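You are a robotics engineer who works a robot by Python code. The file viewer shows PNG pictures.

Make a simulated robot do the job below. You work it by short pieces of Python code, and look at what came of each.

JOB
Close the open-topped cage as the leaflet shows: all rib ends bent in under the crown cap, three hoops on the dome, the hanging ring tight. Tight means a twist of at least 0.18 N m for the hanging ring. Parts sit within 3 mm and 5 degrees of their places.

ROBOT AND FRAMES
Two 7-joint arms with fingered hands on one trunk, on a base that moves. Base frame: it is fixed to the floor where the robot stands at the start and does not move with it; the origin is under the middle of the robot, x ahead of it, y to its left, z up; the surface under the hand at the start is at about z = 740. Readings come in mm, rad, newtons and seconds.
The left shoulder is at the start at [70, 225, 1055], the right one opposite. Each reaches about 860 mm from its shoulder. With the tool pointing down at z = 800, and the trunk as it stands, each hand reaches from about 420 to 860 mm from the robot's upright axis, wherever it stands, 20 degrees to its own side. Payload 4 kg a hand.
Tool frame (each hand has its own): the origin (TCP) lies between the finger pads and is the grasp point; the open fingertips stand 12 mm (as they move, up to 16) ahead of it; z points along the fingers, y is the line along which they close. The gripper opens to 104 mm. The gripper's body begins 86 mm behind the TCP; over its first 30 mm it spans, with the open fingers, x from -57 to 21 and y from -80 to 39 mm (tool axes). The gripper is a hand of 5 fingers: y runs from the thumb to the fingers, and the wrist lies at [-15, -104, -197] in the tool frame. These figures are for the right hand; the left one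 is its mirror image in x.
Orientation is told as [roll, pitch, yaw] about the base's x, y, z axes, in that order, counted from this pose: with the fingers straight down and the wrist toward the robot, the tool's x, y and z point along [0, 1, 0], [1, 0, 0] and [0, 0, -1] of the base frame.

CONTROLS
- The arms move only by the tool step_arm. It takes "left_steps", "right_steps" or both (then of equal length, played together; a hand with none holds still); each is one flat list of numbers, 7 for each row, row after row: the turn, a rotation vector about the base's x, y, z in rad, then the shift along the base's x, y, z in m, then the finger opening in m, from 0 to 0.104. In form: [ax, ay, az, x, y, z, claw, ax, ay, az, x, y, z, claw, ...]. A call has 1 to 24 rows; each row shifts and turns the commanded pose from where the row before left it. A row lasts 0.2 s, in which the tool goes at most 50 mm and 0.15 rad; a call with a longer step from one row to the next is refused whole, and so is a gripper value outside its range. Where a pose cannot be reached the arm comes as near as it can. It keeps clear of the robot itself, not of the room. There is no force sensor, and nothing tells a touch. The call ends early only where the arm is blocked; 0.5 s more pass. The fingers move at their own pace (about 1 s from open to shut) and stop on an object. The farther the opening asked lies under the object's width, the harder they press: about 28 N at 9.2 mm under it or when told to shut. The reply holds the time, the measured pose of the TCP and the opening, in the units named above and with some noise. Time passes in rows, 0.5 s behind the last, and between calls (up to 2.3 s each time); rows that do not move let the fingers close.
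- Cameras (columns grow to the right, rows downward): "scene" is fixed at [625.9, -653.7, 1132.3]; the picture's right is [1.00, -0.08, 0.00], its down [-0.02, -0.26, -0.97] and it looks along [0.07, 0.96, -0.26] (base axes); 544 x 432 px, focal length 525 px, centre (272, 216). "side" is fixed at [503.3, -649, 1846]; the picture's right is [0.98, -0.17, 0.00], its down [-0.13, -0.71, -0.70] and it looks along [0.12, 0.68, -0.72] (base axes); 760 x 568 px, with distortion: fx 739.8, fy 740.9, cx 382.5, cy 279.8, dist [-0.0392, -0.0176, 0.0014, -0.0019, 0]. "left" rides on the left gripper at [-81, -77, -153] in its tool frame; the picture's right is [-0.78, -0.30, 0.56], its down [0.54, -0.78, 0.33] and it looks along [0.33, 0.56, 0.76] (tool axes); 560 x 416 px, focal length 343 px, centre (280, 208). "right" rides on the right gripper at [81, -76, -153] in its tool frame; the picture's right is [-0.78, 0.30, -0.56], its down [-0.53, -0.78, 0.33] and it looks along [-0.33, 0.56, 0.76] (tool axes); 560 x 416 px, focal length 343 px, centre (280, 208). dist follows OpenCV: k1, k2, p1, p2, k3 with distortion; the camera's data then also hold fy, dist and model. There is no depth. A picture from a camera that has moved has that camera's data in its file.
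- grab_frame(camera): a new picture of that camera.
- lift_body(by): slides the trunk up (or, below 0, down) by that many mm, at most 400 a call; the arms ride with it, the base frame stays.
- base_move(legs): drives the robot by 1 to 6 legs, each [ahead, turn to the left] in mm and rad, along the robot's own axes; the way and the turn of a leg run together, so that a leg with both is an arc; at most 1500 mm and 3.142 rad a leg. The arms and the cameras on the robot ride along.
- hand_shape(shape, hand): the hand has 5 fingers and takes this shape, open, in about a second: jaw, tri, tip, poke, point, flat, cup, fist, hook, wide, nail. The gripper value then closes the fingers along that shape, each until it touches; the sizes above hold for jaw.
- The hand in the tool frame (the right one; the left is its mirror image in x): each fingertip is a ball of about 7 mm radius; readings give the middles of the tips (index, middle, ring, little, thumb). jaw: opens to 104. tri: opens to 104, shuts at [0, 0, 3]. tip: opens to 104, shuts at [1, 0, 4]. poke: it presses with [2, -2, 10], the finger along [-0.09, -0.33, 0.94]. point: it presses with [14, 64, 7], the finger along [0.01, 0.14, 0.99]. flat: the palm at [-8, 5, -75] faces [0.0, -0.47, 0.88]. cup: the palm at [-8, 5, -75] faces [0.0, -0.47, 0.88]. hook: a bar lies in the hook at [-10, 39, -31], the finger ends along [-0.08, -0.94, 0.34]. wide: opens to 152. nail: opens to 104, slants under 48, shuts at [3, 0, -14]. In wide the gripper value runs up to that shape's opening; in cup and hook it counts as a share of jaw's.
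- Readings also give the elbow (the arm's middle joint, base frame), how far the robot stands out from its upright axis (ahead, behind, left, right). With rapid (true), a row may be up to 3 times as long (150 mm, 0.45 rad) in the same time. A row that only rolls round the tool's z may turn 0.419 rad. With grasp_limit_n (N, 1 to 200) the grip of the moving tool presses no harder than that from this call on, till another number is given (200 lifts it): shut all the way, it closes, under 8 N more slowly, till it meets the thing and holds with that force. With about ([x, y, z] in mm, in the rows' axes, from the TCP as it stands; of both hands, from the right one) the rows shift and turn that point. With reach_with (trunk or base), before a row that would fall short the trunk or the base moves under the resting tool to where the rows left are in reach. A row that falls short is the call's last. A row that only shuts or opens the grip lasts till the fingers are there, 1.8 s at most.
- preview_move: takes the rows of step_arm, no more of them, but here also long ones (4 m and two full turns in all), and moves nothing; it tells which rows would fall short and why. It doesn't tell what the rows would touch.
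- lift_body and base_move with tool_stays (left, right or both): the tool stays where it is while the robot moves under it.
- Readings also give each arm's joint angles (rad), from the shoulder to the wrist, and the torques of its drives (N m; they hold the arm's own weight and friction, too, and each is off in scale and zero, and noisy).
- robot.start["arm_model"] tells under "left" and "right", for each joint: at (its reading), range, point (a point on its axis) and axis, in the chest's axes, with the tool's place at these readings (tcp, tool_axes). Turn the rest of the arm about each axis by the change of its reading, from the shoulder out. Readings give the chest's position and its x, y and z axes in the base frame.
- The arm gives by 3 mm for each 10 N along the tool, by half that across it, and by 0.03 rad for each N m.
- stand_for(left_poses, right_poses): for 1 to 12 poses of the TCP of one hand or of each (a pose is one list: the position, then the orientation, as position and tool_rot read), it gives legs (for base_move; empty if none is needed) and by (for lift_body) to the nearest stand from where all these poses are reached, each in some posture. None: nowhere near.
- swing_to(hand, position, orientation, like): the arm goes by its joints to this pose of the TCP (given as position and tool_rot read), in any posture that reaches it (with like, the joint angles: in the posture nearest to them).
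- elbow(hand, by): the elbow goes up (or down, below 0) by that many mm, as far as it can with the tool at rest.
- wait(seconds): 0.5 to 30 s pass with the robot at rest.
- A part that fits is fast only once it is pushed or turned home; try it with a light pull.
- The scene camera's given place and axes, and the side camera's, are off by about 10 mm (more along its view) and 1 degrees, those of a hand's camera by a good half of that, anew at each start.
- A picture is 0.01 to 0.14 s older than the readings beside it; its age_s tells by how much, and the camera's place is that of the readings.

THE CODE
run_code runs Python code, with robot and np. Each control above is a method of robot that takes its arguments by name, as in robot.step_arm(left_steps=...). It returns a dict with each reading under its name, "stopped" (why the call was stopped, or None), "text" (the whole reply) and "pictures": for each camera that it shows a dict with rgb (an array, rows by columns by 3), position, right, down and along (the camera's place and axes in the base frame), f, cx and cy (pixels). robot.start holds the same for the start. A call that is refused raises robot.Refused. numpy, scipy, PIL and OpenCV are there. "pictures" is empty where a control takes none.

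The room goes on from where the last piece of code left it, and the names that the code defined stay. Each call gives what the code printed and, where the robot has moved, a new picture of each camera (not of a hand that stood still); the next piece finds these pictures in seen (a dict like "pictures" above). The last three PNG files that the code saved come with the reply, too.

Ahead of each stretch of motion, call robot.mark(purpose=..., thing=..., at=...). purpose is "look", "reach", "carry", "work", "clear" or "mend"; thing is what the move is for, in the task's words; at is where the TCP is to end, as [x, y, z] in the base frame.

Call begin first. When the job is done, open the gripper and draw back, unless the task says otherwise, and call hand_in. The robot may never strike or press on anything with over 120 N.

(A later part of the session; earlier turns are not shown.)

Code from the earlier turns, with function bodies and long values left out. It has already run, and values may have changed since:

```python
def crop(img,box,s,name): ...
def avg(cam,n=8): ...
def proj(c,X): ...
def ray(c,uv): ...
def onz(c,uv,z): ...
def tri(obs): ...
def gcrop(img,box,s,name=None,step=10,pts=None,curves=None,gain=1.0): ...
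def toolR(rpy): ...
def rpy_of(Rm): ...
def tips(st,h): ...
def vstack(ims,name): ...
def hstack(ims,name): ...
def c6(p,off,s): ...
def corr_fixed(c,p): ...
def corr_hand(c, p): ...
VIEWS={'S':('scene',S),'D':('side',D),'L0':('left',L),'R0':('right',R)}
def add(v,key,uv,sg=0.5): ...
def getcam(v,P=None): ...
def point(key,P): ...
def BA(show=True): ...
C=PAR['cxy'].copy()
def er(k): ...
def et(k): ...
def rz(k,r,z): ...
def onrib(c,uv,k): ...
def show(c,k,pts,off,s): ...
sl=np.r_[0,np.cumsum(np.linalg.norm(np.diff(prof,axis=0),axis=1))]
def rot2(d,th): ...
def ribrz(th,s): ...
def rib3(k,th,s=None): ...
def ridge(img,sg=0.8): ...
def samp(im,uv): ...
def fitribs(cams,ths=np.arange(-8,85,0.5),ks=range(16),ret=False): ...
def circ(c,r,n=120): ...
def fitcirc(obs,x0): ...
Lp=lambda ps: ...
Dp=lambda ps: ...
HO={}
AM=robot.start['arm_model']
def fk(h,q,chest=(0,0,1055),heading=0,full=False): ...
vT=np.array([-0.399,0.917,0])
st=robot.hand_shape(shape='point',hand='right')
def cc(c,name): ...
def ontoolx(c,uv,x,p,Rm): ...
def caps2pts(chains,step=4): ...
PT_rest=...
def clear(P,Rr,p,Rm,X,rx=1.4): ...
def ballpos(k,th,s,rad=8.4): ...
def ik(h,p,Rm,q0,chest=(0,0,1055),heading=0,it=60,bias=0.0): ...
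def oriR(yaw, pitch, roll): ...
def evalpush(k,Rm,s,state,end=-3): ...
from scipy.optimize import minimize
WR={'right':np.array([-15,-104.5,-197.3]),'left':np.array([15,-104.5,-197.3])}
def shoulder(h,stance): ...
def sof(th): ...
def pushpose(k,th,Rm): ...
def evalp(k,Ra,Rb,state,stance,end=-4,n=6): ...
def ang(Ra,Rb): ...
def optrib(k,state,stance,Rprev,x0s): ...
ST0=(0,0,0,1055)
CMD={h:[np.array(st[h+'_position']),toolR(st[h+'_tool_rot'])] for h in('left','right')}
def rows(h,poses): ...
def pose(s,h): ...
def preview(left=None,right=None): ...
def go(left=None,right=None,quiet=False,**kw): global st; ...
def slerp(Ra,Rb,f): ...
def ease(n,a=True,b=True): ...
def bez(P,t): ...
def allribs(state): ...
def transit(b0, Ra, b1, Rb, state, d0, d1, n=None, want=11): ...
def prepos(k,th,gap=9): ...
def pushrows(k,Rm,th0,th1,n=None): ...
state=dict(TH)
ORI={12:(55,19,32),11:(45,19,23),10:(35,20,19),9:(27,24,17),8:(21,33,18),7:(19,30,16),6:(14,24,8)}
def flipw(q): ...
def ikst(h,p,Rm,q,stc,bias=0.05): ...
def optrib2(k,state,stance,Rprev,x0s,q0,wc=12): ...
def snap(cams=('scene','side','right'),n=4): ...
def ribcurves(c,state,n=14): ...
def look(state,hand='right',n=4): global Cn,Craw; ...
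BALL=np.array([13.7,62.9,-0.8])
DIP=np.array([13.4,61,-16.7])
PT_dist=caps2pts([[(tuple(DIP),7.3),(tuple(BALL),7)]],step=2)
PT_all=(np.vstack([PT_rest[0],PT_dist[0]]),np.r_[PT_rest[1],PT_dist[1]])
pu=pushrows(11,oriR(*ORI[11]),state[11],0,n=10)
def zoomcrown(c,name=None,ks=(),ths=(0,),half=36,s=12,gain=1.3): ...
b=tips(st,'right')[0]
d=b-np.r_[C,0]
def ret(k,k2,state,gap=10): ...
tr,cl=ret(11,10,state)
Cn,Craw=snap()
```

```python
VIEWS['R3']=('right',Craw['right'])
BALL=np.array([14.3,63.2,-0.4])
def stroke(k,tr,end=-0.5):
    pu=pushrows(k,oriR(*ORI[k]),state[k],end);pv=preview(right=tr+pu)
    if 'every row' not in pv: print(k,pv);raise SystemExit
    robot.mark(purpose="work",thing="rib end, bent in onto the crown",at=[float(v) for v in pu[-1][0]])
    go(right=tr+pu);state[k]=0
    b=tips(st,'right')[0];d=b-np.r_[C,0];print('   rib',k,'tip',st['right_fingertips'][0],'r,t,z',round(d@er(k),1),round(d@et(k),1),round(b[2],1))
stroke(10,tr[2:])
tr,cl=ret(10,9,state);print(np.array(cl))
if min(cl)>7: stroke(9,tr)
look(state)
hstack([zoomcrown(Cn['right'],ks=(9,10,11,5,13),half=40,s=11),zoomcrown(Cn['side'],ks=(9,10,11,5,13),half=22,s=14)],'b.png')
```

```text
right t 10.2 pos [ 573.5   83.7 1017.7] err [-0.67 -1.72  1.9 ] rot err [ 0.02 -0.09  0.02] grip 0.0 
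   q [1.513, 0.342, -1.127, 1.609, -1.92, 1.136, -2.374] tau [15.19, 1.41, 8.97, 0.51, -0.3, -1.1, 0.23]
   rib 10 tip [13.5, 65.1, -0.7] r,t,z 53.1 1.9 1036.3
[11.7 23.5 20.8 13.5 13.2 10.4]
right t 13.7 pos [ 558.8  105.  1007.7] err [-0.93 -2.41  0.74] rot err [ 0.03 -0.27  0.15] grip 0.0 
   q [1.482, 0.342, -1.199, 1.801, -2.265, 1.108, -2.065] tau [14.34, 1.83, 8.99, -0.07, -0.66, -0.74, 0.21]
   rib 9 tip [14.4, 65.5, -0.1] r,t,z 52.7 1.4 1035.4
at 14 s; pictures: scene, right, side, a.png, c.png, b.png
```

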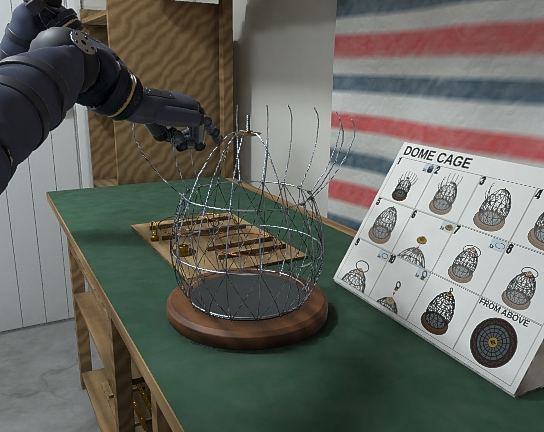

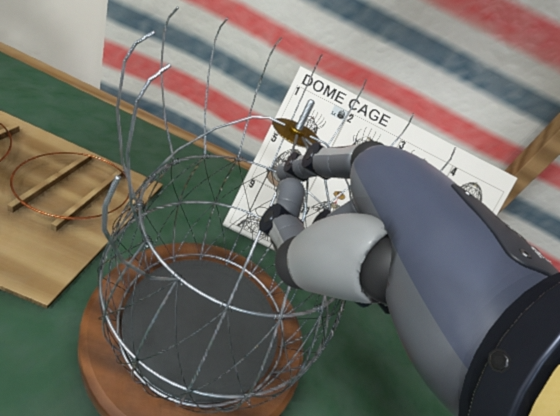

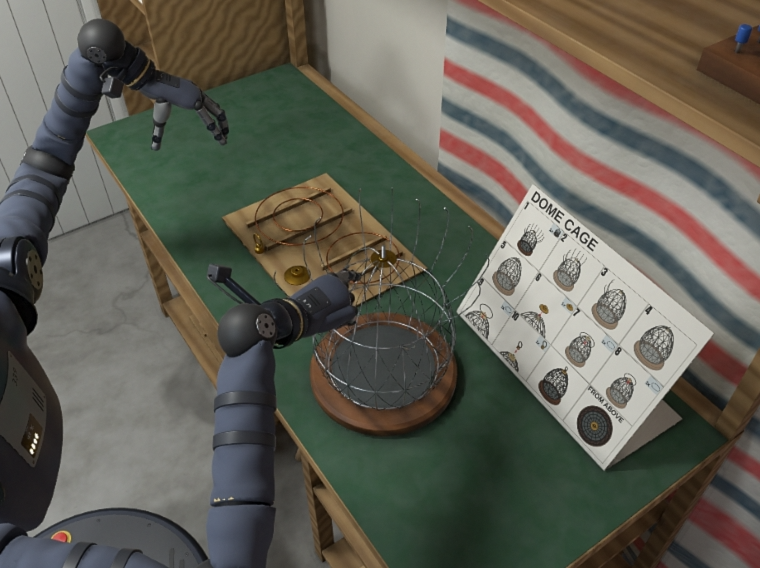

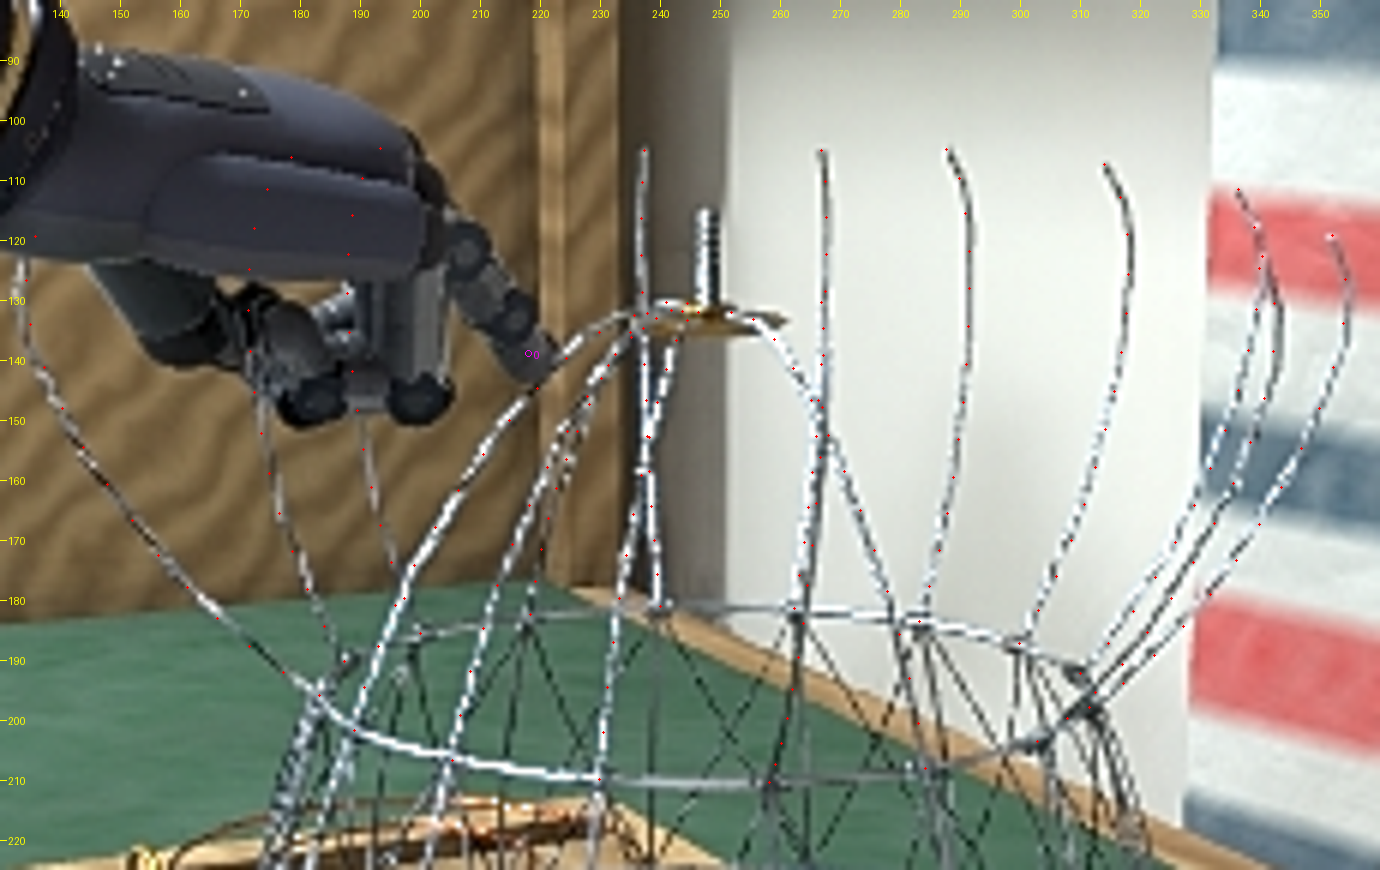

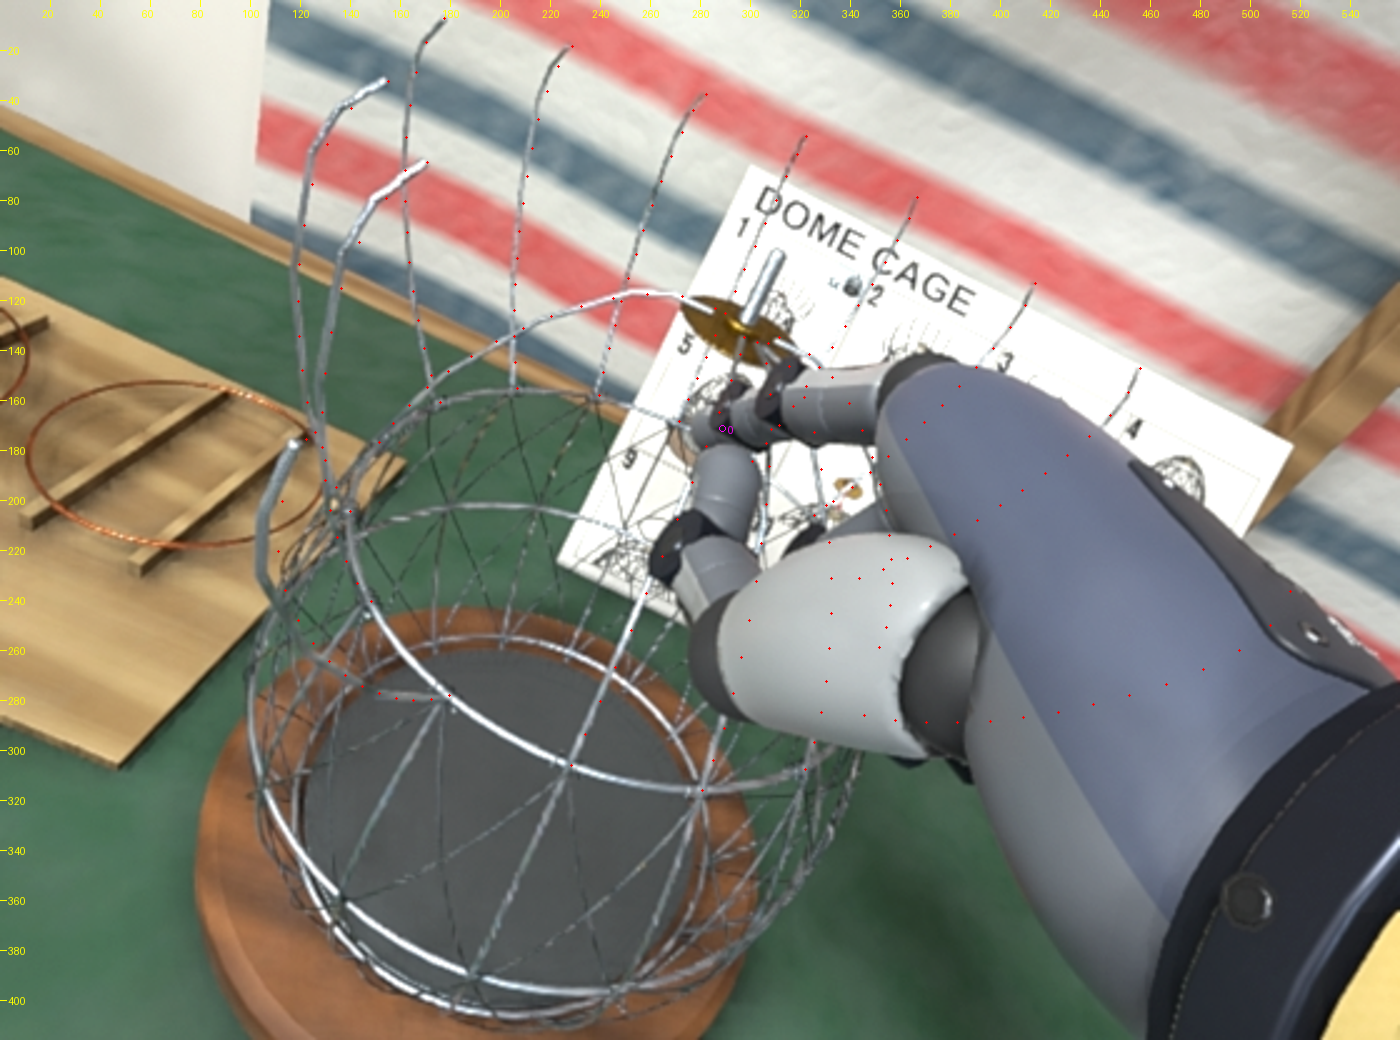

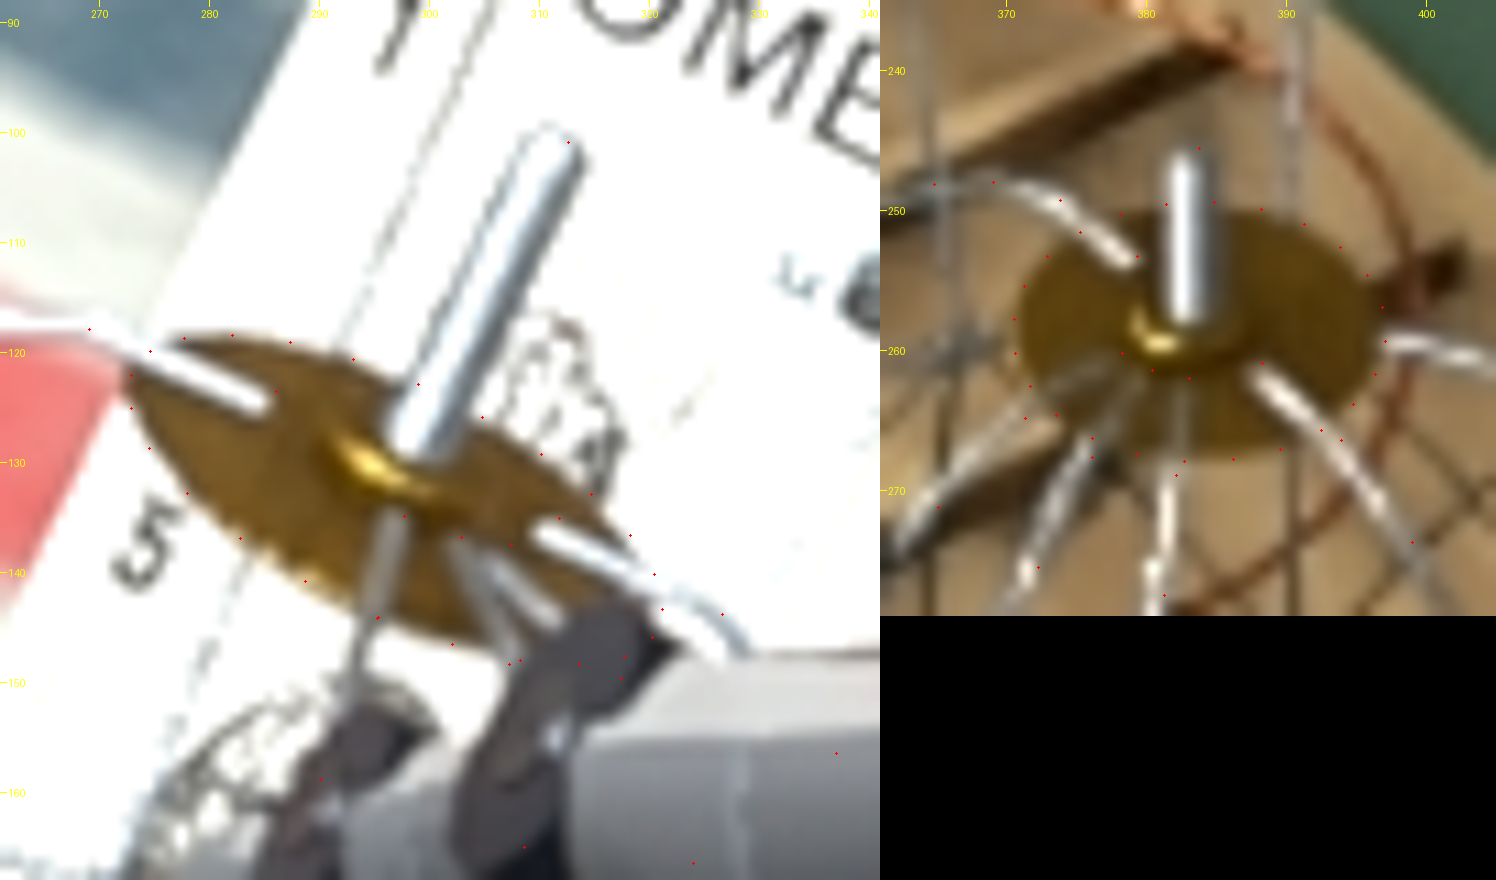

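```python
VIEWS['R4']=('right',Craw['right'])
for k0,k in((9,8),(8,7)):
    tr,cl=ret(k0,k,state);print(np.array(cl))
    if min(cl)<7: break
    stroke(k,tr,end=-1.7)
look(state)
hstack([zoomcrown(Cn['right'],ks=(7,8,9,10,11,5,13),half=40,s=11),zoomcrown(Cn['side'],ks=(7,8,9,10,11,5,13),half=22,s=14)],'b.png')
zoomcrown(Cn['scene'],'c.png',ks=(7,8,9,10,11,5,13),half=35,s=16)
```

```text
[10.2 26.9 36.8 28.3 11.5 14.2 10.2]
right t 17.6 pos [555.7 132.8 998.6] err [-0.69 -0.45  1.12] rot err [ 0.06 -0.15  0.31] grip 0.0 
   q [1.429, 0.298, -1.258, 1.864, -2.56, 1.08, -1.843] tau [14.1, 2.73, 9.32, -0.96, -0.95, 0.06, 0.28]
   rib 8 tip [13.5, 64.3, -1.0] r,t,z 51.0 0.9 1034.8
[11.  34.3 12.9 15.7  9.9]
right t 20.5 pos [554.6 153.2 999.2] err [-1.55 -0.82 -0.03] rot err [-0.09 -0.23 -0.01] grip 0.0 
   q [1.522, 0.204, -1.342, 1.812, -2.581, 1.187, -1.754] tau [13.89, 2.85, 9.02, -0.95, -0.85, 0.01, 0.25]
   rib 7 tip [13.1, 63.7, 0.3] r,t,z 51.2 1.5 1032.2
at 20 s; pictures: scene, right, side, a.png, b.png, c.png
```

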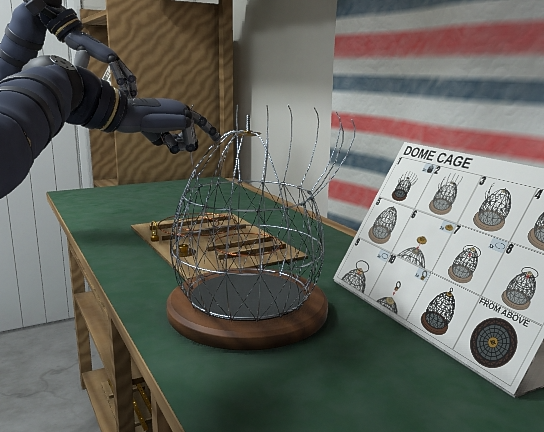

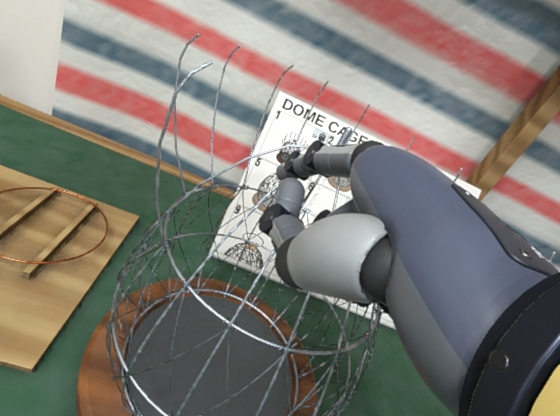

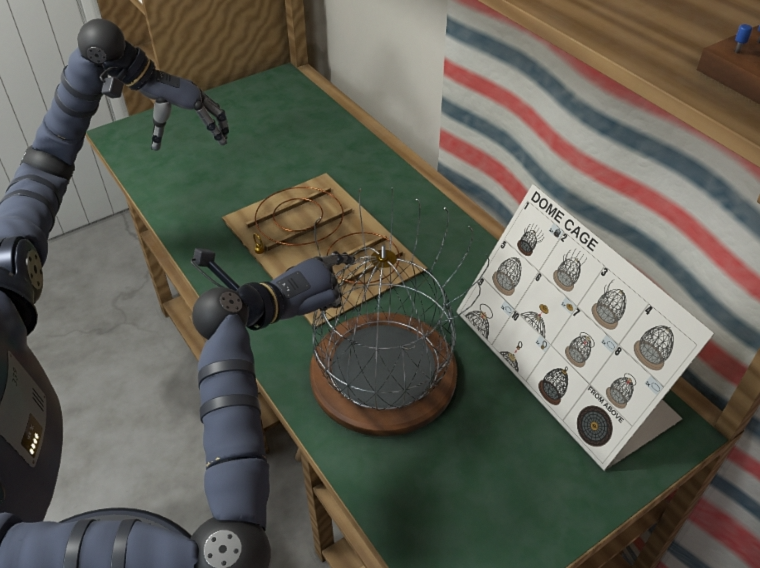

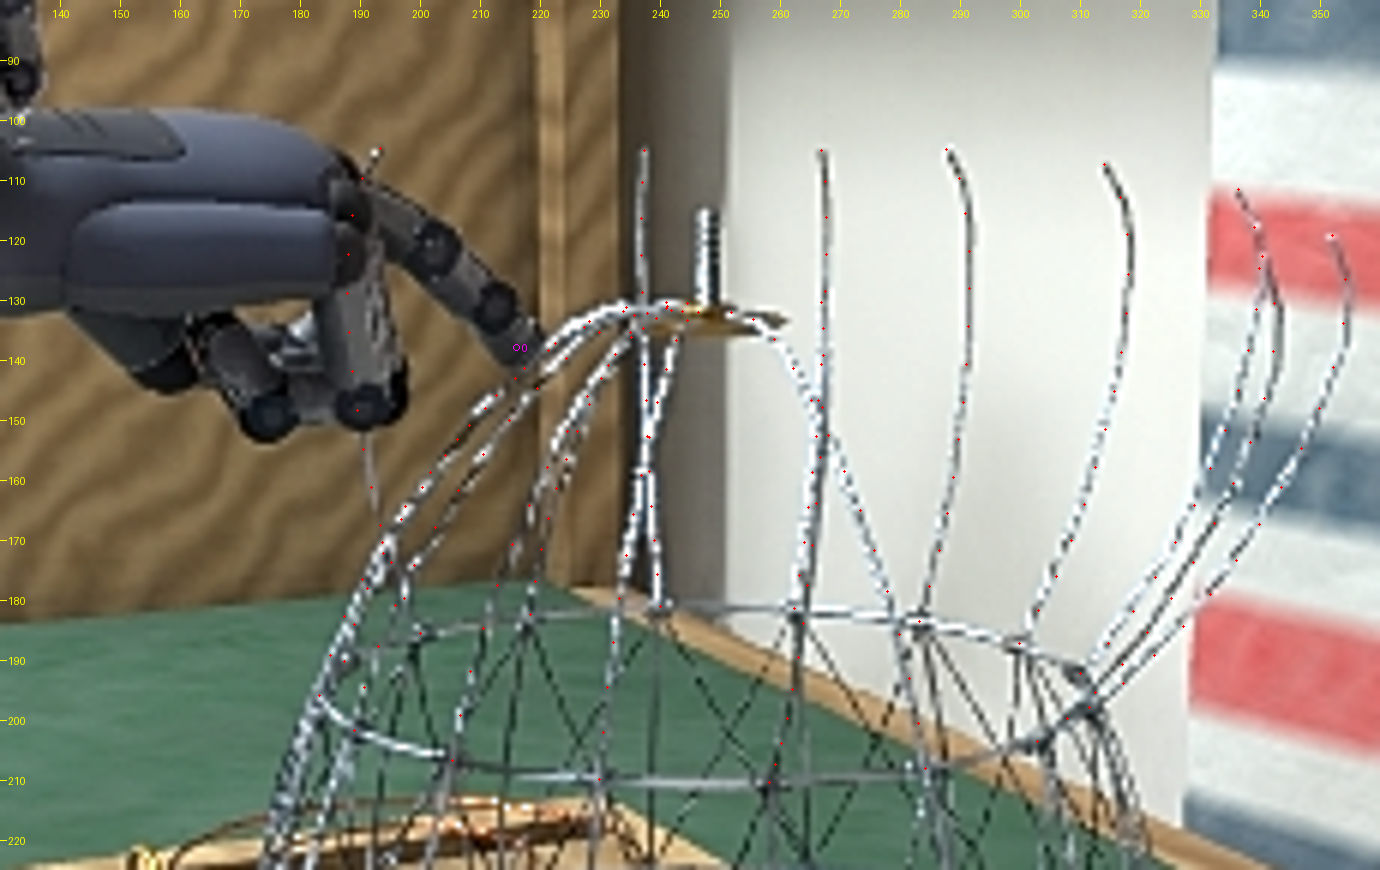

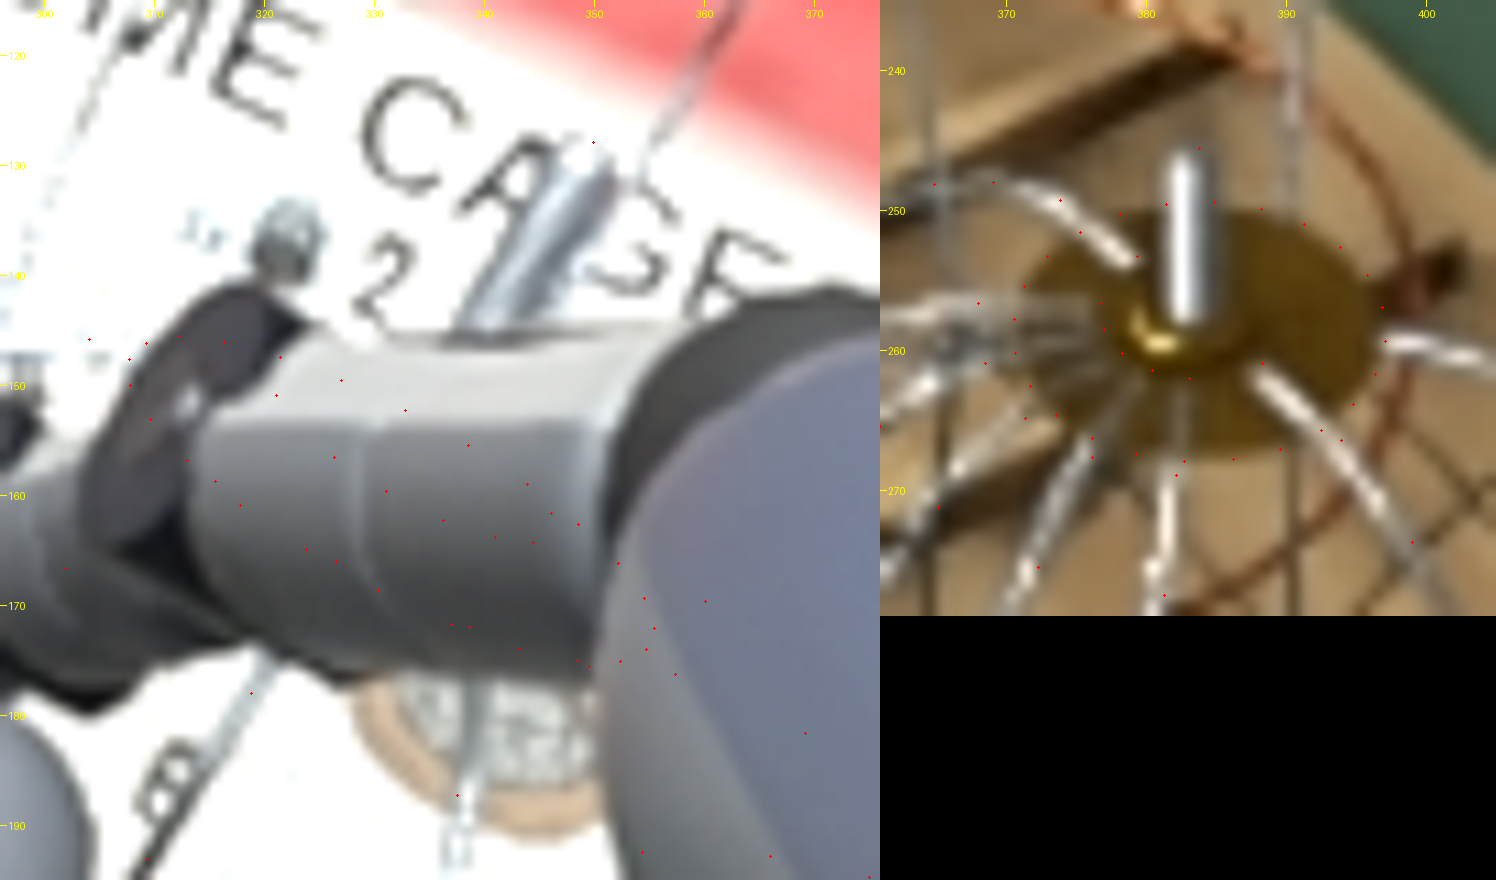

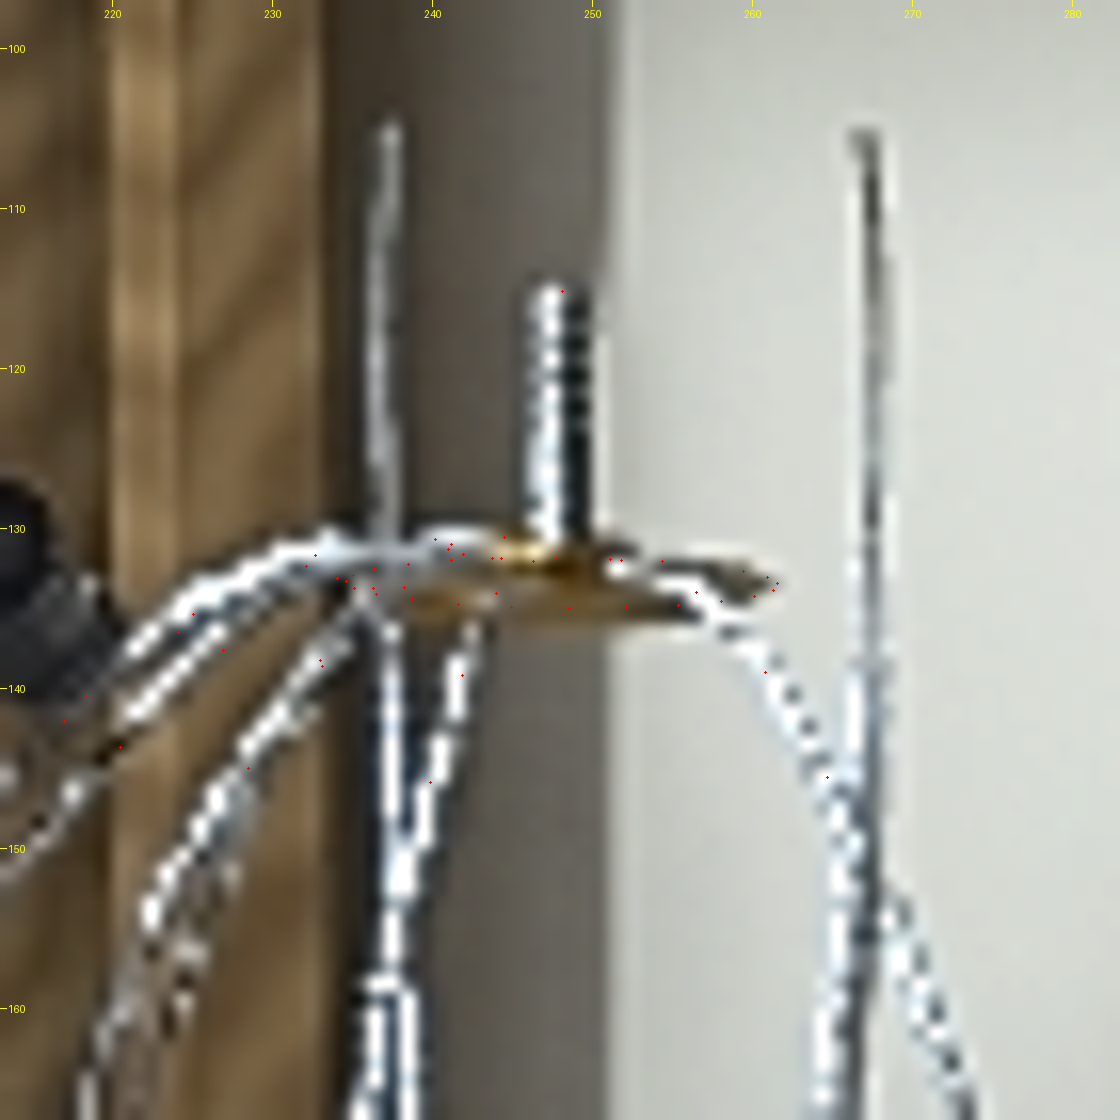

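```python
tr,cl=ret(7,6,state);print(np.array(cl))
if min(cl)>7: stroke(6,tr,end=-1.5)
qF=np.array([1.87,1.34,-1.59,1.58,2.4,-1.32,-0.05])
for ST in [(115,135,0.55,1055),(95,175,0.5,1105)]:
    s2=dict(state);x=np.array([40,25,25.]);print(ST)
    for k in[12,14,15,0,1,2,3,4]:
        x,f=optrib2(k,s2,ST,oriR(*x),[x]+([(40,-20,0),(20,0,-20)] if k in(2,3,4) else []),qF,wc=11)
        q=ikst('right',pushpose(k,s2[k]+5,oriR(*x)),oriR(*x),qF,ST)[0]
        print(k,x.round(),round(f,1),np.round(evalp(k,oriR(*x),oriR(*x),s2,ST),1),q);s2[k]=0
```

```text
[10.9 34.1 13.5 15.7  9.7]
right t 23.3 pos [ 558.7  173.5 1006.6] err [-1.4  -0.55  1.25] rot err [-0.28 -0.17  0.16] grip 0.0 
   q [1.841, 0.079, -1.597, 1.66, -2.334, 1.18, -1.569] tau [13.86, 4.65, 8.33, -3.07, -0.78, 0.14, 0.17]
   rib 6 tip [14.0, 63.6, -0.5] r,t,z 51.9 1.1 1034.4
(115, 135, 0.55, 1055)
12 [44. 25. 22.] 0.3 [ 11.2   0.5  10.1 362.6] [ 1.98  2.15 -1.58  2.06  2.23 -1.04 -0.33]
14 [47. 23. 24.] 0.6 [ 10.8   0.4   8.9 453.8] [ 1.85  1.69 -1.63  1.68  2.32 -0.92 -0.41]
15 [53. 14. 31.] 2.3 [ 10.7   0.3   8.6 521.1] [ 1.74  1.38 -1.53  1.36  2.39 -1.15 -0.38]
0 [61.  3. 30.] 3.3 [ 10.8   0.3   8.6 557.5] [ 1.81  1.09 -1.52  1.14  2.28 -1.39 -0.26]
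1 [ 63. -10.  27.] 4.5 [ 10.8   0.2   8.7 567.8] [ 1.93  0.88 -1.62  1.07  2.2  -1.52 -0.09]
2 [ 72. -14.  32.] 6.0 [ 10.6   0.    8.  575.9] [ 1.92  0.77 -1.62  1.02  2.28 -1.62 -0.08]
3 [ 92. -15.  33.] 10.7 [ 10.1  -0.    7.8 605.1] [ 1.88  0.53 -1.62  0.79  2.34 -1.8  -0.36]
4 [ 45. -14. -29.] 26.7 [ 10.4  -0.4   9.7 430. ] [ 2.29  0.45 -1.8   1.79  1.62 -1.68  0.77]
(95, 175, 0.5, 1105)
12 [40. 25. 21.] 0.3 [ 11.1   0.5  10.1 382.6] [ 1.91  2.14 -1.72  1.98  2.27 -0.92 -0.52]
14 [46. 23. 24.] 0.8 [ 10.7   0.4   8.8 482.9] [ 1.74  1.63 -1.69  1.55  2.48 -0.89 -0.65]
15 [53. 14. 31.] 2.5 [ 10.5   0.3   8.6 546.7] [ 1.61  1.31 -1.52  1.21  2.47 -1.16 -0.57]
0 [62.  3. 30.] 3.6 [ 10.7   0.3   8.6 577.4] [ 1.7   1.04 -1.52  1.01  2.33 -1.39 -0.45]
1 [ 64. -10.  27.] 4.7 [ 10.9   0.2   8.7 578. ] [ 1.83  0.87 -1.63  1.    2.21 -1.5  -0.24]
2 [ 72. -14.  32.] 6.3 [ 10.7   0.    8.  582.9] [ 1.83  0.76 -1.64  0.97  2.28 -1.6  -0.22]
3 [ 92. -14.  32.] 11.5 [ 10.   -0.    7.8 605.5] [ 1.8   0.55 -1.65  0.78  2.33 -1.76 -0.5 ]
4 [ 44. -15. -29.] 26.6 [ 10.5  -0.4   9.7 405.7] [ 2.17  0.53 -1.79  1.89  1.51 -1.65  0.78]
at 23 s; pictures: scene, right, side
```

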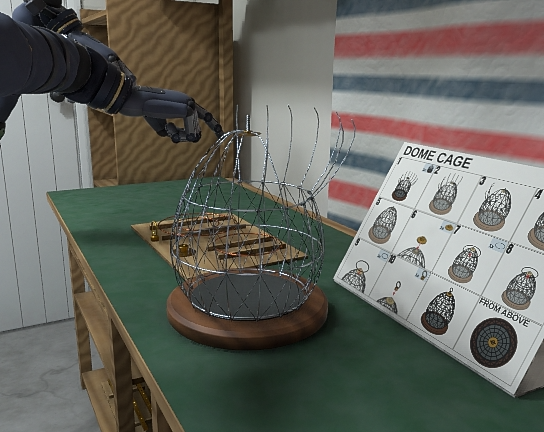

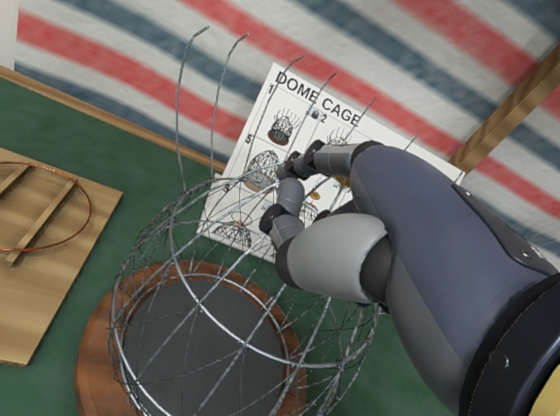

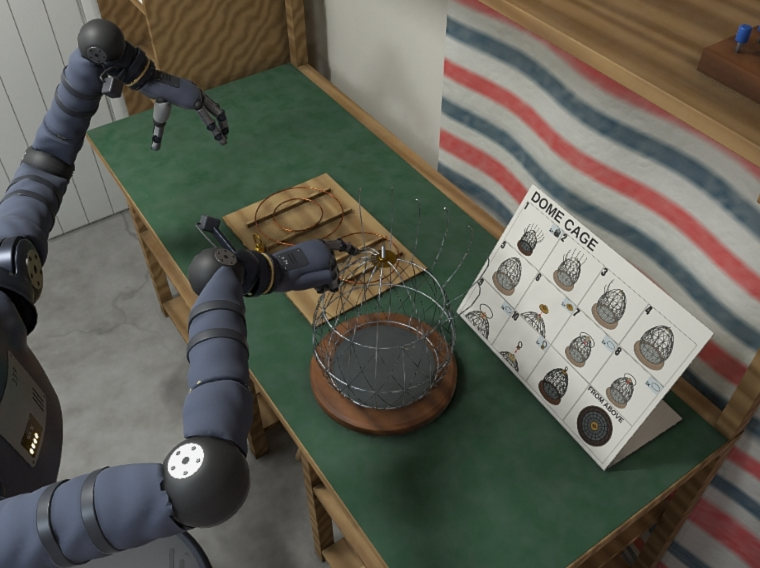

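```python
qL=np.array(st['left_joint angles']);qH=np.array([1.42,0.1,-1.62,0.99,1.88,-0.9,-0.69])
def rel(p,S_):
    d=np.array(p[:2])-S_[:2];c,s=np.cos(S_[2]),np.sin(S_[2]);return np.array([c*d[0]+s*d[1],-s*d[0]+c*d[1]])
for ST in [(127,110,0.62,1055),(115,135,0.55,1055),(120,130,0.65,1055),(105,155,0.6,1055)]:
    print(ST,'u',round(ST[0]*.917+ST[1]*.399),'cage',rel(C,np.array(ST)).round())
    for nm,c,r in(('big',HO['big'][:3],97),('mid',HO['mid'][:3],76),('small',HO['small'][:3],55),('cage big',np.r_[C,970],97),('cage small',np.r_[C,1030],55)):
        o=[]
        for h,sg in(('right',-1),('left',1)):
            Rm=oriR(23.5-90*sg,0,0);p=c+vT*r*sg
            q,e1,e2,m=ikst(h,p,Rm,qH if h=='right' else qH*np.array([1,1,-1,1,-1,1,-1]),ST)
            o.append((round(np.linalg.norm(p+Rm@WR[h]-shoulder(h,ST))),round(e1),m.min().round(2),q.round(1).tolist()))
        print('  ',nm,o)
print(qL)
```

```text
(127, 110, 0.62, 1055) u 160 cage [ 462. -256.]
   big [(581, 0, np.float64(0.53), [1.4, 0.1, -1.6, 1.0, 1.9, -0.9, -0.6]), (644, 40, np.float64(0.0), [1.6, 0.0, 2.1, 0.5, -1.5, -1.7, 3.0])]
   mid [(556, 0, np.float64(0.91), [1.4, 0.5, -1.6, 1.2, 2.0, -1.0, -0.9]), (634, 47, np.float64(0.0), [1.6, -0.4, 2.2, 0.7, -1.5, -1.5, 3.0])]
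   small [(606, 0, np.float64(0.37), [1.4, -0.0, -1.6, 0.8, 1.9, -0.9, -0.7]), (629, 38, np.float64(0.0), [1.6, -0.1, 2.1, 0.7, -1.5, -1.7, 3.0])]
   cage big [(446, 0, np.float64(0.52), [1.8, 1.4, -1.5, 1.7, 2.2, -1.5, -0.9]), (544, 394, np.float64(0.0), [2.9, -0.4, 2.6, 2.0, -1.7, -1.3, 3.0])]
   cage small [(453, 0, np.float64(0.46), [1.9, 1.2, -1.4, 1.7, 2.2, -1.5, -0.8]), (575, 508, np.float64(0.0), [1.8, -0.4, 0.0, 0.3, -2.9, -1.9, 2.0])]
(115, 135, 0.55, 1055) u 159 cage [ 476. -250.]
   big [(584, 0, np.float64(0.5), [1.4, 0.1, -1.6, 1.0, 1.9, -0.9, -0.7]), (620, 35, np.float64(0.0), [1.6, -0.1, 2.1, 0.7, -1.6, -1.7, 3.0])]
   mid [(566, 0, np.float64(0.86), [1.4, 0.5, -1.5, 1.1, 2.0, -1.0, -1.0]), (617, 42, np.float64(0.0), [1.7, -0.4, 2.3, 0.8, -1.6, -1.5, 3.0])]
   small [(607, 0, np.float64(0.33), [1.4, -0.1, -1.6, 0.8, 1.9, -0.9, -0.7]), (606, 35, np.float64(0.0), [1.7, -0.2, 2.1, 0.9, -1.6, -1.7, 3.0])]
   cage big [(467, 0, np.float64(0.48), [1.7, 1.3, -1.4, 1.6, 2.2, -1.5, -1.0]), (540, 391, np.float64(0.0), [2.9, -0.4, 2.6, 2.0, -1.7, -1.3, 3.0])]
   cage small [(472, 0, np.float64(0.43), [1.9, 1.2, -1.4, 1.6, 2.2, -1.6, -0.8]), (573, 559, np.float64(0.0), [1.9, -0.4, 0.1, 0.3, -2.9, -1.9, 2.3])]
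(120, 130, 0.65, 1055) u 162 cage [ 448. -290.]
   big [(561, 0, np.float64(0.65), [1.4, 0.3, -1.6, 1.1, 1.8, -0.9, -0.6]), (640, 40, np.float64(0.0), [1.6, -0.1, 2.1, 0.5, -1.5, -1.7, 3.0])]
   mid [(543, 0, np.float64(0.9), [1.4, 0.6, -1.6, 1.2, 2.0, -1.0, -0.9]), (638, 43, np.float64(0.0), [1.6, -0.4, 2.2, 0.6, -1.6, -1.5, 3.0])]
   small [(586, 0, np.float64(0.5), [1.4, 0.1, -1.6, 1.0, 1.9, -0.9, -0.6]), (626, 39, np.float64(0.0), [1.6, -0.2, 2.1, 0.7, -1.5, -1.7, 3.0])]
   cage big [(448, 0, np.float64(0.47), [1.8, 1.5, -1.5, 1.7, 2.2, -1.5, -1.0]), (557, 524, np.float64(0.0), [1.7, -0.4, 0.0, 0.3, -2.9, -1.9, 2.1])]
   cage small [(453, 0, np.float64(0.41), [1.9, 1.3, -1.4, 1.7, 2.2, -1.6, -0.8]), (589, 517, np.float64(0.0), [1.9, -0.4, -0.0, 0.0, -2.8, -2.0, 1.8])]
(105, 155, 0.6, 1055) u 158 cage [ 460. -296.]
   big [(562, 0, np.float64(0.65), [1.4, 0.2, -1.6, 1.1, 1.9, -0.9, -0.7]), (623, 37, np.float64(0.0), [1.6, -0.1, 2.1, 0.7, -1.6, -1.7, 3.0])]
   mid [(552, 0, np.float64(0.88), [1.4, 0.6, -1.6, 1.2, 2.0, -1.0, -1.0]), (629, 50, np.float64(0.0), [1.7, -0.4, 2.3, 0.7, -1.6, -1.5, 3.0])]
   small [(585, 0, np.float64(0.51), [1.4, 0.1, -1.6, 1.0, 1.9, -0.9, -0.7]), (610, 37, np.float64(0.0), [1.7, -0.2, 2.2, 0.8, -1.6, -1.6, 3.0])]
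   cage big [(470, 0, np.float64(0.43), [1.8, 1.4, -1.4, 1.6, 2.2, -1.6, -1.0]), (561, 538, np.float64(0.0), [1.7, -0.4, 0.1, 0.3, -2.9, -1.9, 2.3])]
   cage small [(472, 0, np.float64(0.38), [1.9, 1.3, -1.4, 1.6, 2.2, -1.6, -0.9]), (594, 513, np.float64(0.0), [1.7, -0.4, -0.1, 0.3, -2.9, -1.9, 1.9])]
[ 0.03  1.39  0.94  1.92  1.54 -1.91  0.21]
at 23 s; pictures: none, as the robot has not moved
```

```python
rng=np.random.default_rng(0)
def allik(h,p,Rm,ST,n=40):
    rg=np.array(AM[h]['range']);o=[]
    for i in range(n):
        q,e1,e2,m=ikst(h,p,Rm,rng.uniform(rg[:,0],rg[:,1])*0.7,ST,bias=0.1)
        if e1<1 and e2<.01:o.append((m.min().round(2),q.round(2).tolist(),fk(h,q,(ST[0],ST[1],ST[3]),ST[2],True)[2][3].round().tolist()))
    return sorted(o,reverse=True)
ST=(115,135,0.55,1055)
for c,r in((HO['big'][:3],97),(np.r_[C,970],97)):
    for x in allik('left',c+vT*r,oriR(23.5-90,0,0),ST)[::3][:8]:print(x)
    print()
# continuous path of the left arm from where it is
q=qL.copy();p0,Ra=fk('left',q,(ST[0],ST[1],ST[3]),ST[2]);print(p0)
for p1,Rb in((np.array([520,448,765.]),oriR(0,0,0)),(np.r_[C,1070],oriR(-20,0,0)),(HO['big'][:3]+vT*97,oriR(-66.5,0,0)),(np.r_[C,970]+vT*97,oriR(-66.5,0,0))):
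    for f in np.linspace(0.1,1,10):q,e1,e2,m=ikst('left',p0+(p1-p0)*f,slerp(Ra,Rb,f),q,ST)
    print(q,round(e1,1),m.min().round(2));p0,Ra=p1,Rb
```

```text
(np.float64(0.58), [1.51, 0.57, -1.88, 0.64, -0.67, 1.43, 1.35], [219.0, 651.0, 1032.0])
(np.float64(0.42), [1.59, 0.54, -2.14, 0.64, -0.44, 1.39, 1.29], [226.0, 647.0, 1049.0])
(np.float64(0.34), [1.22, 0.52, -0.91, 0.64, -1.49, 1.67, 1.48], [217.0, 638.0, 966.0])
(np.float64(0.3), [1.19, 0.49, -0.77, 0.64, -1.61, 1.71, 1.48], [221.0, 633.0, 957.0])
(np.float64(0.26), [1.16, 0.47, -0.64, 0.64, 1.41, -1.75, -1.66], [225.0, 628.0, 950.0])
(np.float64(0.23), [1.14, 0.44, -0.55, 0.64, -1.82, 1.78, 1.47], [229.0, 623.0, 945.0])
(np.float64(0.19), [1.12, 0.41, -0.43, 0.64, 1.22, -1.81, -1.68], [233.0, 618.0, 940.0])

(np.float64(0.47), [1.89, 0.07, -1.68, 1.27, -0.89, 1.04, 2.52], [324.0, 530.0, 1156.0])
(np.float64(0.47), [1.75, 0.07, -1.47, 1.27, 2.02, -1.16, -0.53], [333.0, 535.0, 1116.0])
(np.float64(0.42), [2.09, 0.01, -1.98, 1.27, -0.49, 0.9, 2.32], [313.0, 504.0, 1211.0])
(np.float64(0.36), [1.44, -0.04, -0.99, 1.27, 1.54, -1.5, -0.46], [352.0, 508.0, 1023.0])
(np.float64(0.33), [1.59, 0.03, -1.22, 1.27, -1.37, 1.33, 2.67], [343.0, 528.0, 1067.0])
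(np.float64(0.31), [2.04, 0.03, -1.91, 1.27, 2.55, -0.93, -0.77], [315.0, 512.0, 1198.0])
(np.float64(0.27), [1.33, -0.13, -0.79, 1.27, 1.34, -1.65, -0.48], [359.0, 480.0, 990.0])
(np.float64(0.25), [1.31, -0.15, -0.76, 1.27, -1.83, 1.68, 2.66], [360.0, 475.0, 986.0])

[ 160.52  743.3  1072.17]
[-1.15  2.57  0.84  2.    0.82 -0.63  1.43] 55.7 0.0
[-1.01  2.57  1.54  1.59  1.68 -1.05  0.82] 299.9 0.0
[-1.15  2.57  0.72  0.83  2.86 -1.28 -1.9 ] 153.2 0.0
[-1.15  2.57  1.4   1.49  2.28 -0.92 -0.56] 202.7 0.0
at 23 s; pictures: none, as the robot has not moved
```

```python
OF={12:(40,25,21),14:(47,23,24),15:(53,14,31),0:(61,3,30),1:(63,-10,27),2:(72,-14,32),3:(92,-15,33),4:(45,-14,-29)}
for ST in [(115,135,0.55,1055),(115,135,0.55,955)]:
  print(ST)
  for k in OF:
    Rm=oriR(*OF[k])
    for th in(state[k]+8,0):
        o=[x for x in allik('right',pushpose(k,th,Rm),Rm,ST,n=24) if x[1][5]>0 and x[1][6]<0]
        print(k,th,o[:1])
```

```text
(115, 135, 0.55, 1055)
12 78.5 []
12 0 [(np.float64(0.14), [0.31, 0.67, 0.72, 2.38, -1.75, 1.75, -2.8], [483.0, -157.0, 822.0])]
14 75.0 []
14 0 []
15 75.0 []
15 0 []
0 67.0 []
0 0 []
1 61.0 []
1 0 [(np.float64(0.06), [1.65, 1.16, -1.14, 1.58, -1.11, 1.58, -2.95], [573.0, -195.0, 1075.0])]
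2 54.5 []
2 0 [(np.float64(0.05), [1.42, 0.94, -0.77, 1.43, -1.2, 1.86, -2.95], [602.0, -135.0, 1038.0])]
3 63.5 []
3 0 []
4 65.5 [(np.float64(0.41), [2.35, 0.43, -1.88, 1.79, -1.47, 1.6, -2.37], [546.0, -7.0, 1266.0])]
4 0 [(np.float64(0.23), [2.27, 0.8, -1.7, 2.06, -1.57, 1.77, -2.44], [569.0, -113.0, 1211.0])]
(115, 135, 0.55, 955)
12 78.5 []
12 0 [(np.float64(0.27), [0.42, 1.15, 0.6, 2.24, -1.51, 1.52, -2.58], [508.0, -247.0, 848.0])]
14 75.0 []
14 0 [(np.float64(0.25), [0.69, 1.04, 0.33, 2.01, -1.49, 1.58, -2.75], [542.0, -205.0, 843.0])]
15 75.0 []
15 0 [(np.float64(0.22), [0.96, 1.04, 0.03, 1.76, -1.36, 1.67, -2.79], [567.0, -186.0, 875.0])]
0 67.0 []
0 0 [(np.float64(0.13), [1.4, 1.07, -0.52, 1.52, -1.21, 1.74, -2.87], [584.0, -176.0, 943.0])]
1 61.0 []
1 0 [(np.float64(0.13), [1.73, 0.96, -0.89, 1.36, -1.19, 1.88, -2.84], [597.0, -140.0, 999.0])]
2 54.5 []
2 0 [(np.float64(0.06), [1.82, 0.88, -1.05, 1.2, -1.06, 1.93, -2.94], [602.0, -115.0, 1020.0])]
3 63.5 []
3 0 []
4 65.5 []
4 0 [(np.float64(0.07), [-0.42, 2.49, 1.1, 1.81, -1.27, 1.64, -2.67], [492.0, -115.0, 1201.0])]
at 23 s; pictures: none, as the robot has not moved
```

```python
qR=np.array(st['right_joint angles'])
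def cagepts(state):
    return np.vstack([allribs(state),circ([*C,945],102,48),circ([*C,900],118,48),circ([*C,858],122,48)])
XC=cagepts(state)
def swingtrace(q0,q1,ST=ST0,n=21,h='right',PT=None):
    PT=PT or PT_all
    p0=fk(h,q0,(ST[0],ST[1],ST[3]),ST[2])[0];p1=fk(h,q1,(ST[0],ST[1],ST[3]),ST[2])[0];o=[]
    for f in np.linspace(0,1,n):
        p,Rm,pts,_=fk(h,q0+(q1-q0)*f,(ST[0],ST[1],ST[3]),ST[2],True)
        t=np.clip((p-p0)@(p1-p0)/np.sum((p1-p0)**2),0,1)
        o.append([*p,clear(*PT,p,Rm,XC),np.linalg.norm(p-p0-t*(p1-p0)),pts[3][2]])
    return np.array(o)
Rb=oriR(*OF[12]);pb=prepos(12,state[12],35)+[0,0,25]-Rb@BALL
qe=ikst('right',pb,Rb,np.array([1.35,0.66,-0.98,1.64,1.68,-1.01,0.17]),ST0)[0];print(pb,qe)
for b,o in(((560,170,1075),(14,24,8)),((560,100,1085),(35,30,20)),((590,40,1100),(40,35,28))):
    Ra=oriR(*o);pa=np.array(b)-Ra@BALL;qs=ikst('right',pa,Ra,qR,ST0);print(b,qs[0],qs[3].min())
    tr_=swingtrace(qs[0],qe);print(tr_[::2].round(0),np.linalg.norm(np.diff(tr_[:,:3],axis=0),axis=1).sum())
```

```text
[ 640.74  -80.21 1012.23] [ 1.32  0.67 -0.93  1.47  1.69 -0.94 -0.01]
(560, 170, 1075) [ 1.96  0.14 -1.54  1.84 -2.24  1.36 -1.52] 0.5374712436506436
[[ 508.  143. 1047.   56.    0. 1180.]
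 [ 451.  174. 1026.   67.   68. 1161.]
 [ 403.  201. 1064.  116.  122. 1141.]
 [ 394.  209. 1143.  157.  163. 1122.]
 [ 438.  188. 1227.  178.  199. 1102.]
 [ 524.  138. 1279.  123.  232. 1083.]
 [ 621.   70. 1275.   95.  249. 1064.]
 [ 694.    4. 1217.  106.  216. 1047.]
 [ 722.  -44. 1132.   74.  149. 1030.]
 [ 699.  -69. 1054.   51.   73. 1014.]
 [ 641.  -80. 1012.   31.    0. 1000.]] 928.3778207745606
(560, 100, 1085) [ 1.83  0.65 -1.56  1.98 -2.09  0.61 -1.98] 0.5315404116959033
[[ 525.   59. 1049.   80.    0. 1126.]
 [ 492.   88. 1086.  104.   57. 1114.]
 [ 486.   95. 1151.  133.  115. 1101.]
 [ 515.   75. 1219.  141.  171. 1089.]
 [ 572.   32. 1263.  136.  221. 1076.]
 [ 641.  -24. 1266.  125.  243. 1063.]
 [ 701.  -75. 1227.  113.  223. 1050.]
 [ 734. -108. 1158.   99.  175. 1038.]
 [ 731. -116. 1084.   83.  121. 1025.]
 [ 696. -102. 1030.   61.   62. 1013.]
 [ 641.  -80. 1012.   31.    0. 1000.]] 754.2728388114475
(590, 40, 1100) [ 1.65  0.8  -1.43  1.8  -1.29  0.42 -2.92] 0.08573034255179834
[[ 561.   -0. 1058.   75.    0. 1078.]
 [ 557.   15. 1123.   86.   67. 1071.]
 [ 576.    3. 1187.  101.  130. 1064.]
 [ 615.  -31. 1233.  111.  186. 1057.]
 [ 665.  -77. 1247.  120.  224. 1049.]
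 [ 712. -120. 1225.  128.  228. 1041.]
 [ 744. -149. 1175.  125.  204. 1033.]
 [ 752. -155. 1112.  110.  167. 1025.]
 [ 734. -140. 1055.   92.  119. 1017.]
 [ 694. -111. 1019.   65.   62. 1009.]
 [ 641.  -80. 1012.   31.    0. 1000.]] 661.2392540530269
at 23 s; pictures: none, as the robot has not moved
```

```python
pc,Rc_=CMD['right'];Rb=oriR(*OF[12]);pb=prepos(12,state[12],12)-Rb@BALL
XCs=XC[::3]
def swingcost(x,show=False):
    pa,Ra=x[:3]*50,oriR(*(x[3:6]*15));pe,Re=x[6:9]*50,oriR(*(x[9:12]*15))
    qs,e1,_,m1=ik('right',pa,Ra,np.array([1.8,0.6,-1.5,1.9,-2.1,0.6,-1.98]),it=15);qe_,e2,_,m2=ik('right',pe,Re,np.array([1.4,0.66,-1.0,1.64,1.68,-0.7,0.17]),it=15)
    P=[];cl=[]
    for f in np.linspace(0,1,11):
        p,Rm=fk('right',qs+(qe_-qs)*f);P.append(p);cl.append(clear(*PT_all,p,Rm,XCs))
    P=np.array(P);Ls=np.linalg.norm(np.diff(P,axis=0),axis=1).sum()
    tot=np.linalg.norm(pa-pc)+Ls+np.linalg.norm(pb-pe)+1.2*(ang(Rc_,Ra)+ang(Re,Rb))
    if show:print(pa,x[3:6]*15,qs,'\n',pe,x[9:12]*15,qe_,Ls,tot,np.round(cl));return pa,Ra,qs,pe,Re,qe_
    return tot+np.sum(np.maximum(0,55-np.array(cl))**2)*.3+10*(e1+e2)+2000*max(0,.3-qs[5])**2+2000*max(0,.3+qe_[5])**2+2000*max(0,.25-m1.min())**2
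x0=np.r_[np.array([525,59,1060])/50,np.array([35,35,20])/15,np.array([640,-90,1050])/50,np.array([40,40,21])/15]
s=minimize(swingcost,x0,method='Powell',options=dict(xtol=.05,ftol=.003,maxfev=1500));SW=swingcost(s.x,True)
```

```text
[ 555.3   140.91 1043.01] [42.88 49.06 21.97] [ 1.5   0.46 -1.4   1.8  -2.62  0.33 -1.9 ] 
 [ 590.46  -31.7  1010.58] [28.75 56.72 26.24] [ 0.94  0.77 -0.87  1.94  0.88 -0.25  0.57] 371.9526848243932 571.6203294744059 [53. 54. 66. 71. 70. 75. 75. 66. 70. 58. 53.]
at 23 s; pictures: none, as the robot has not moved
```

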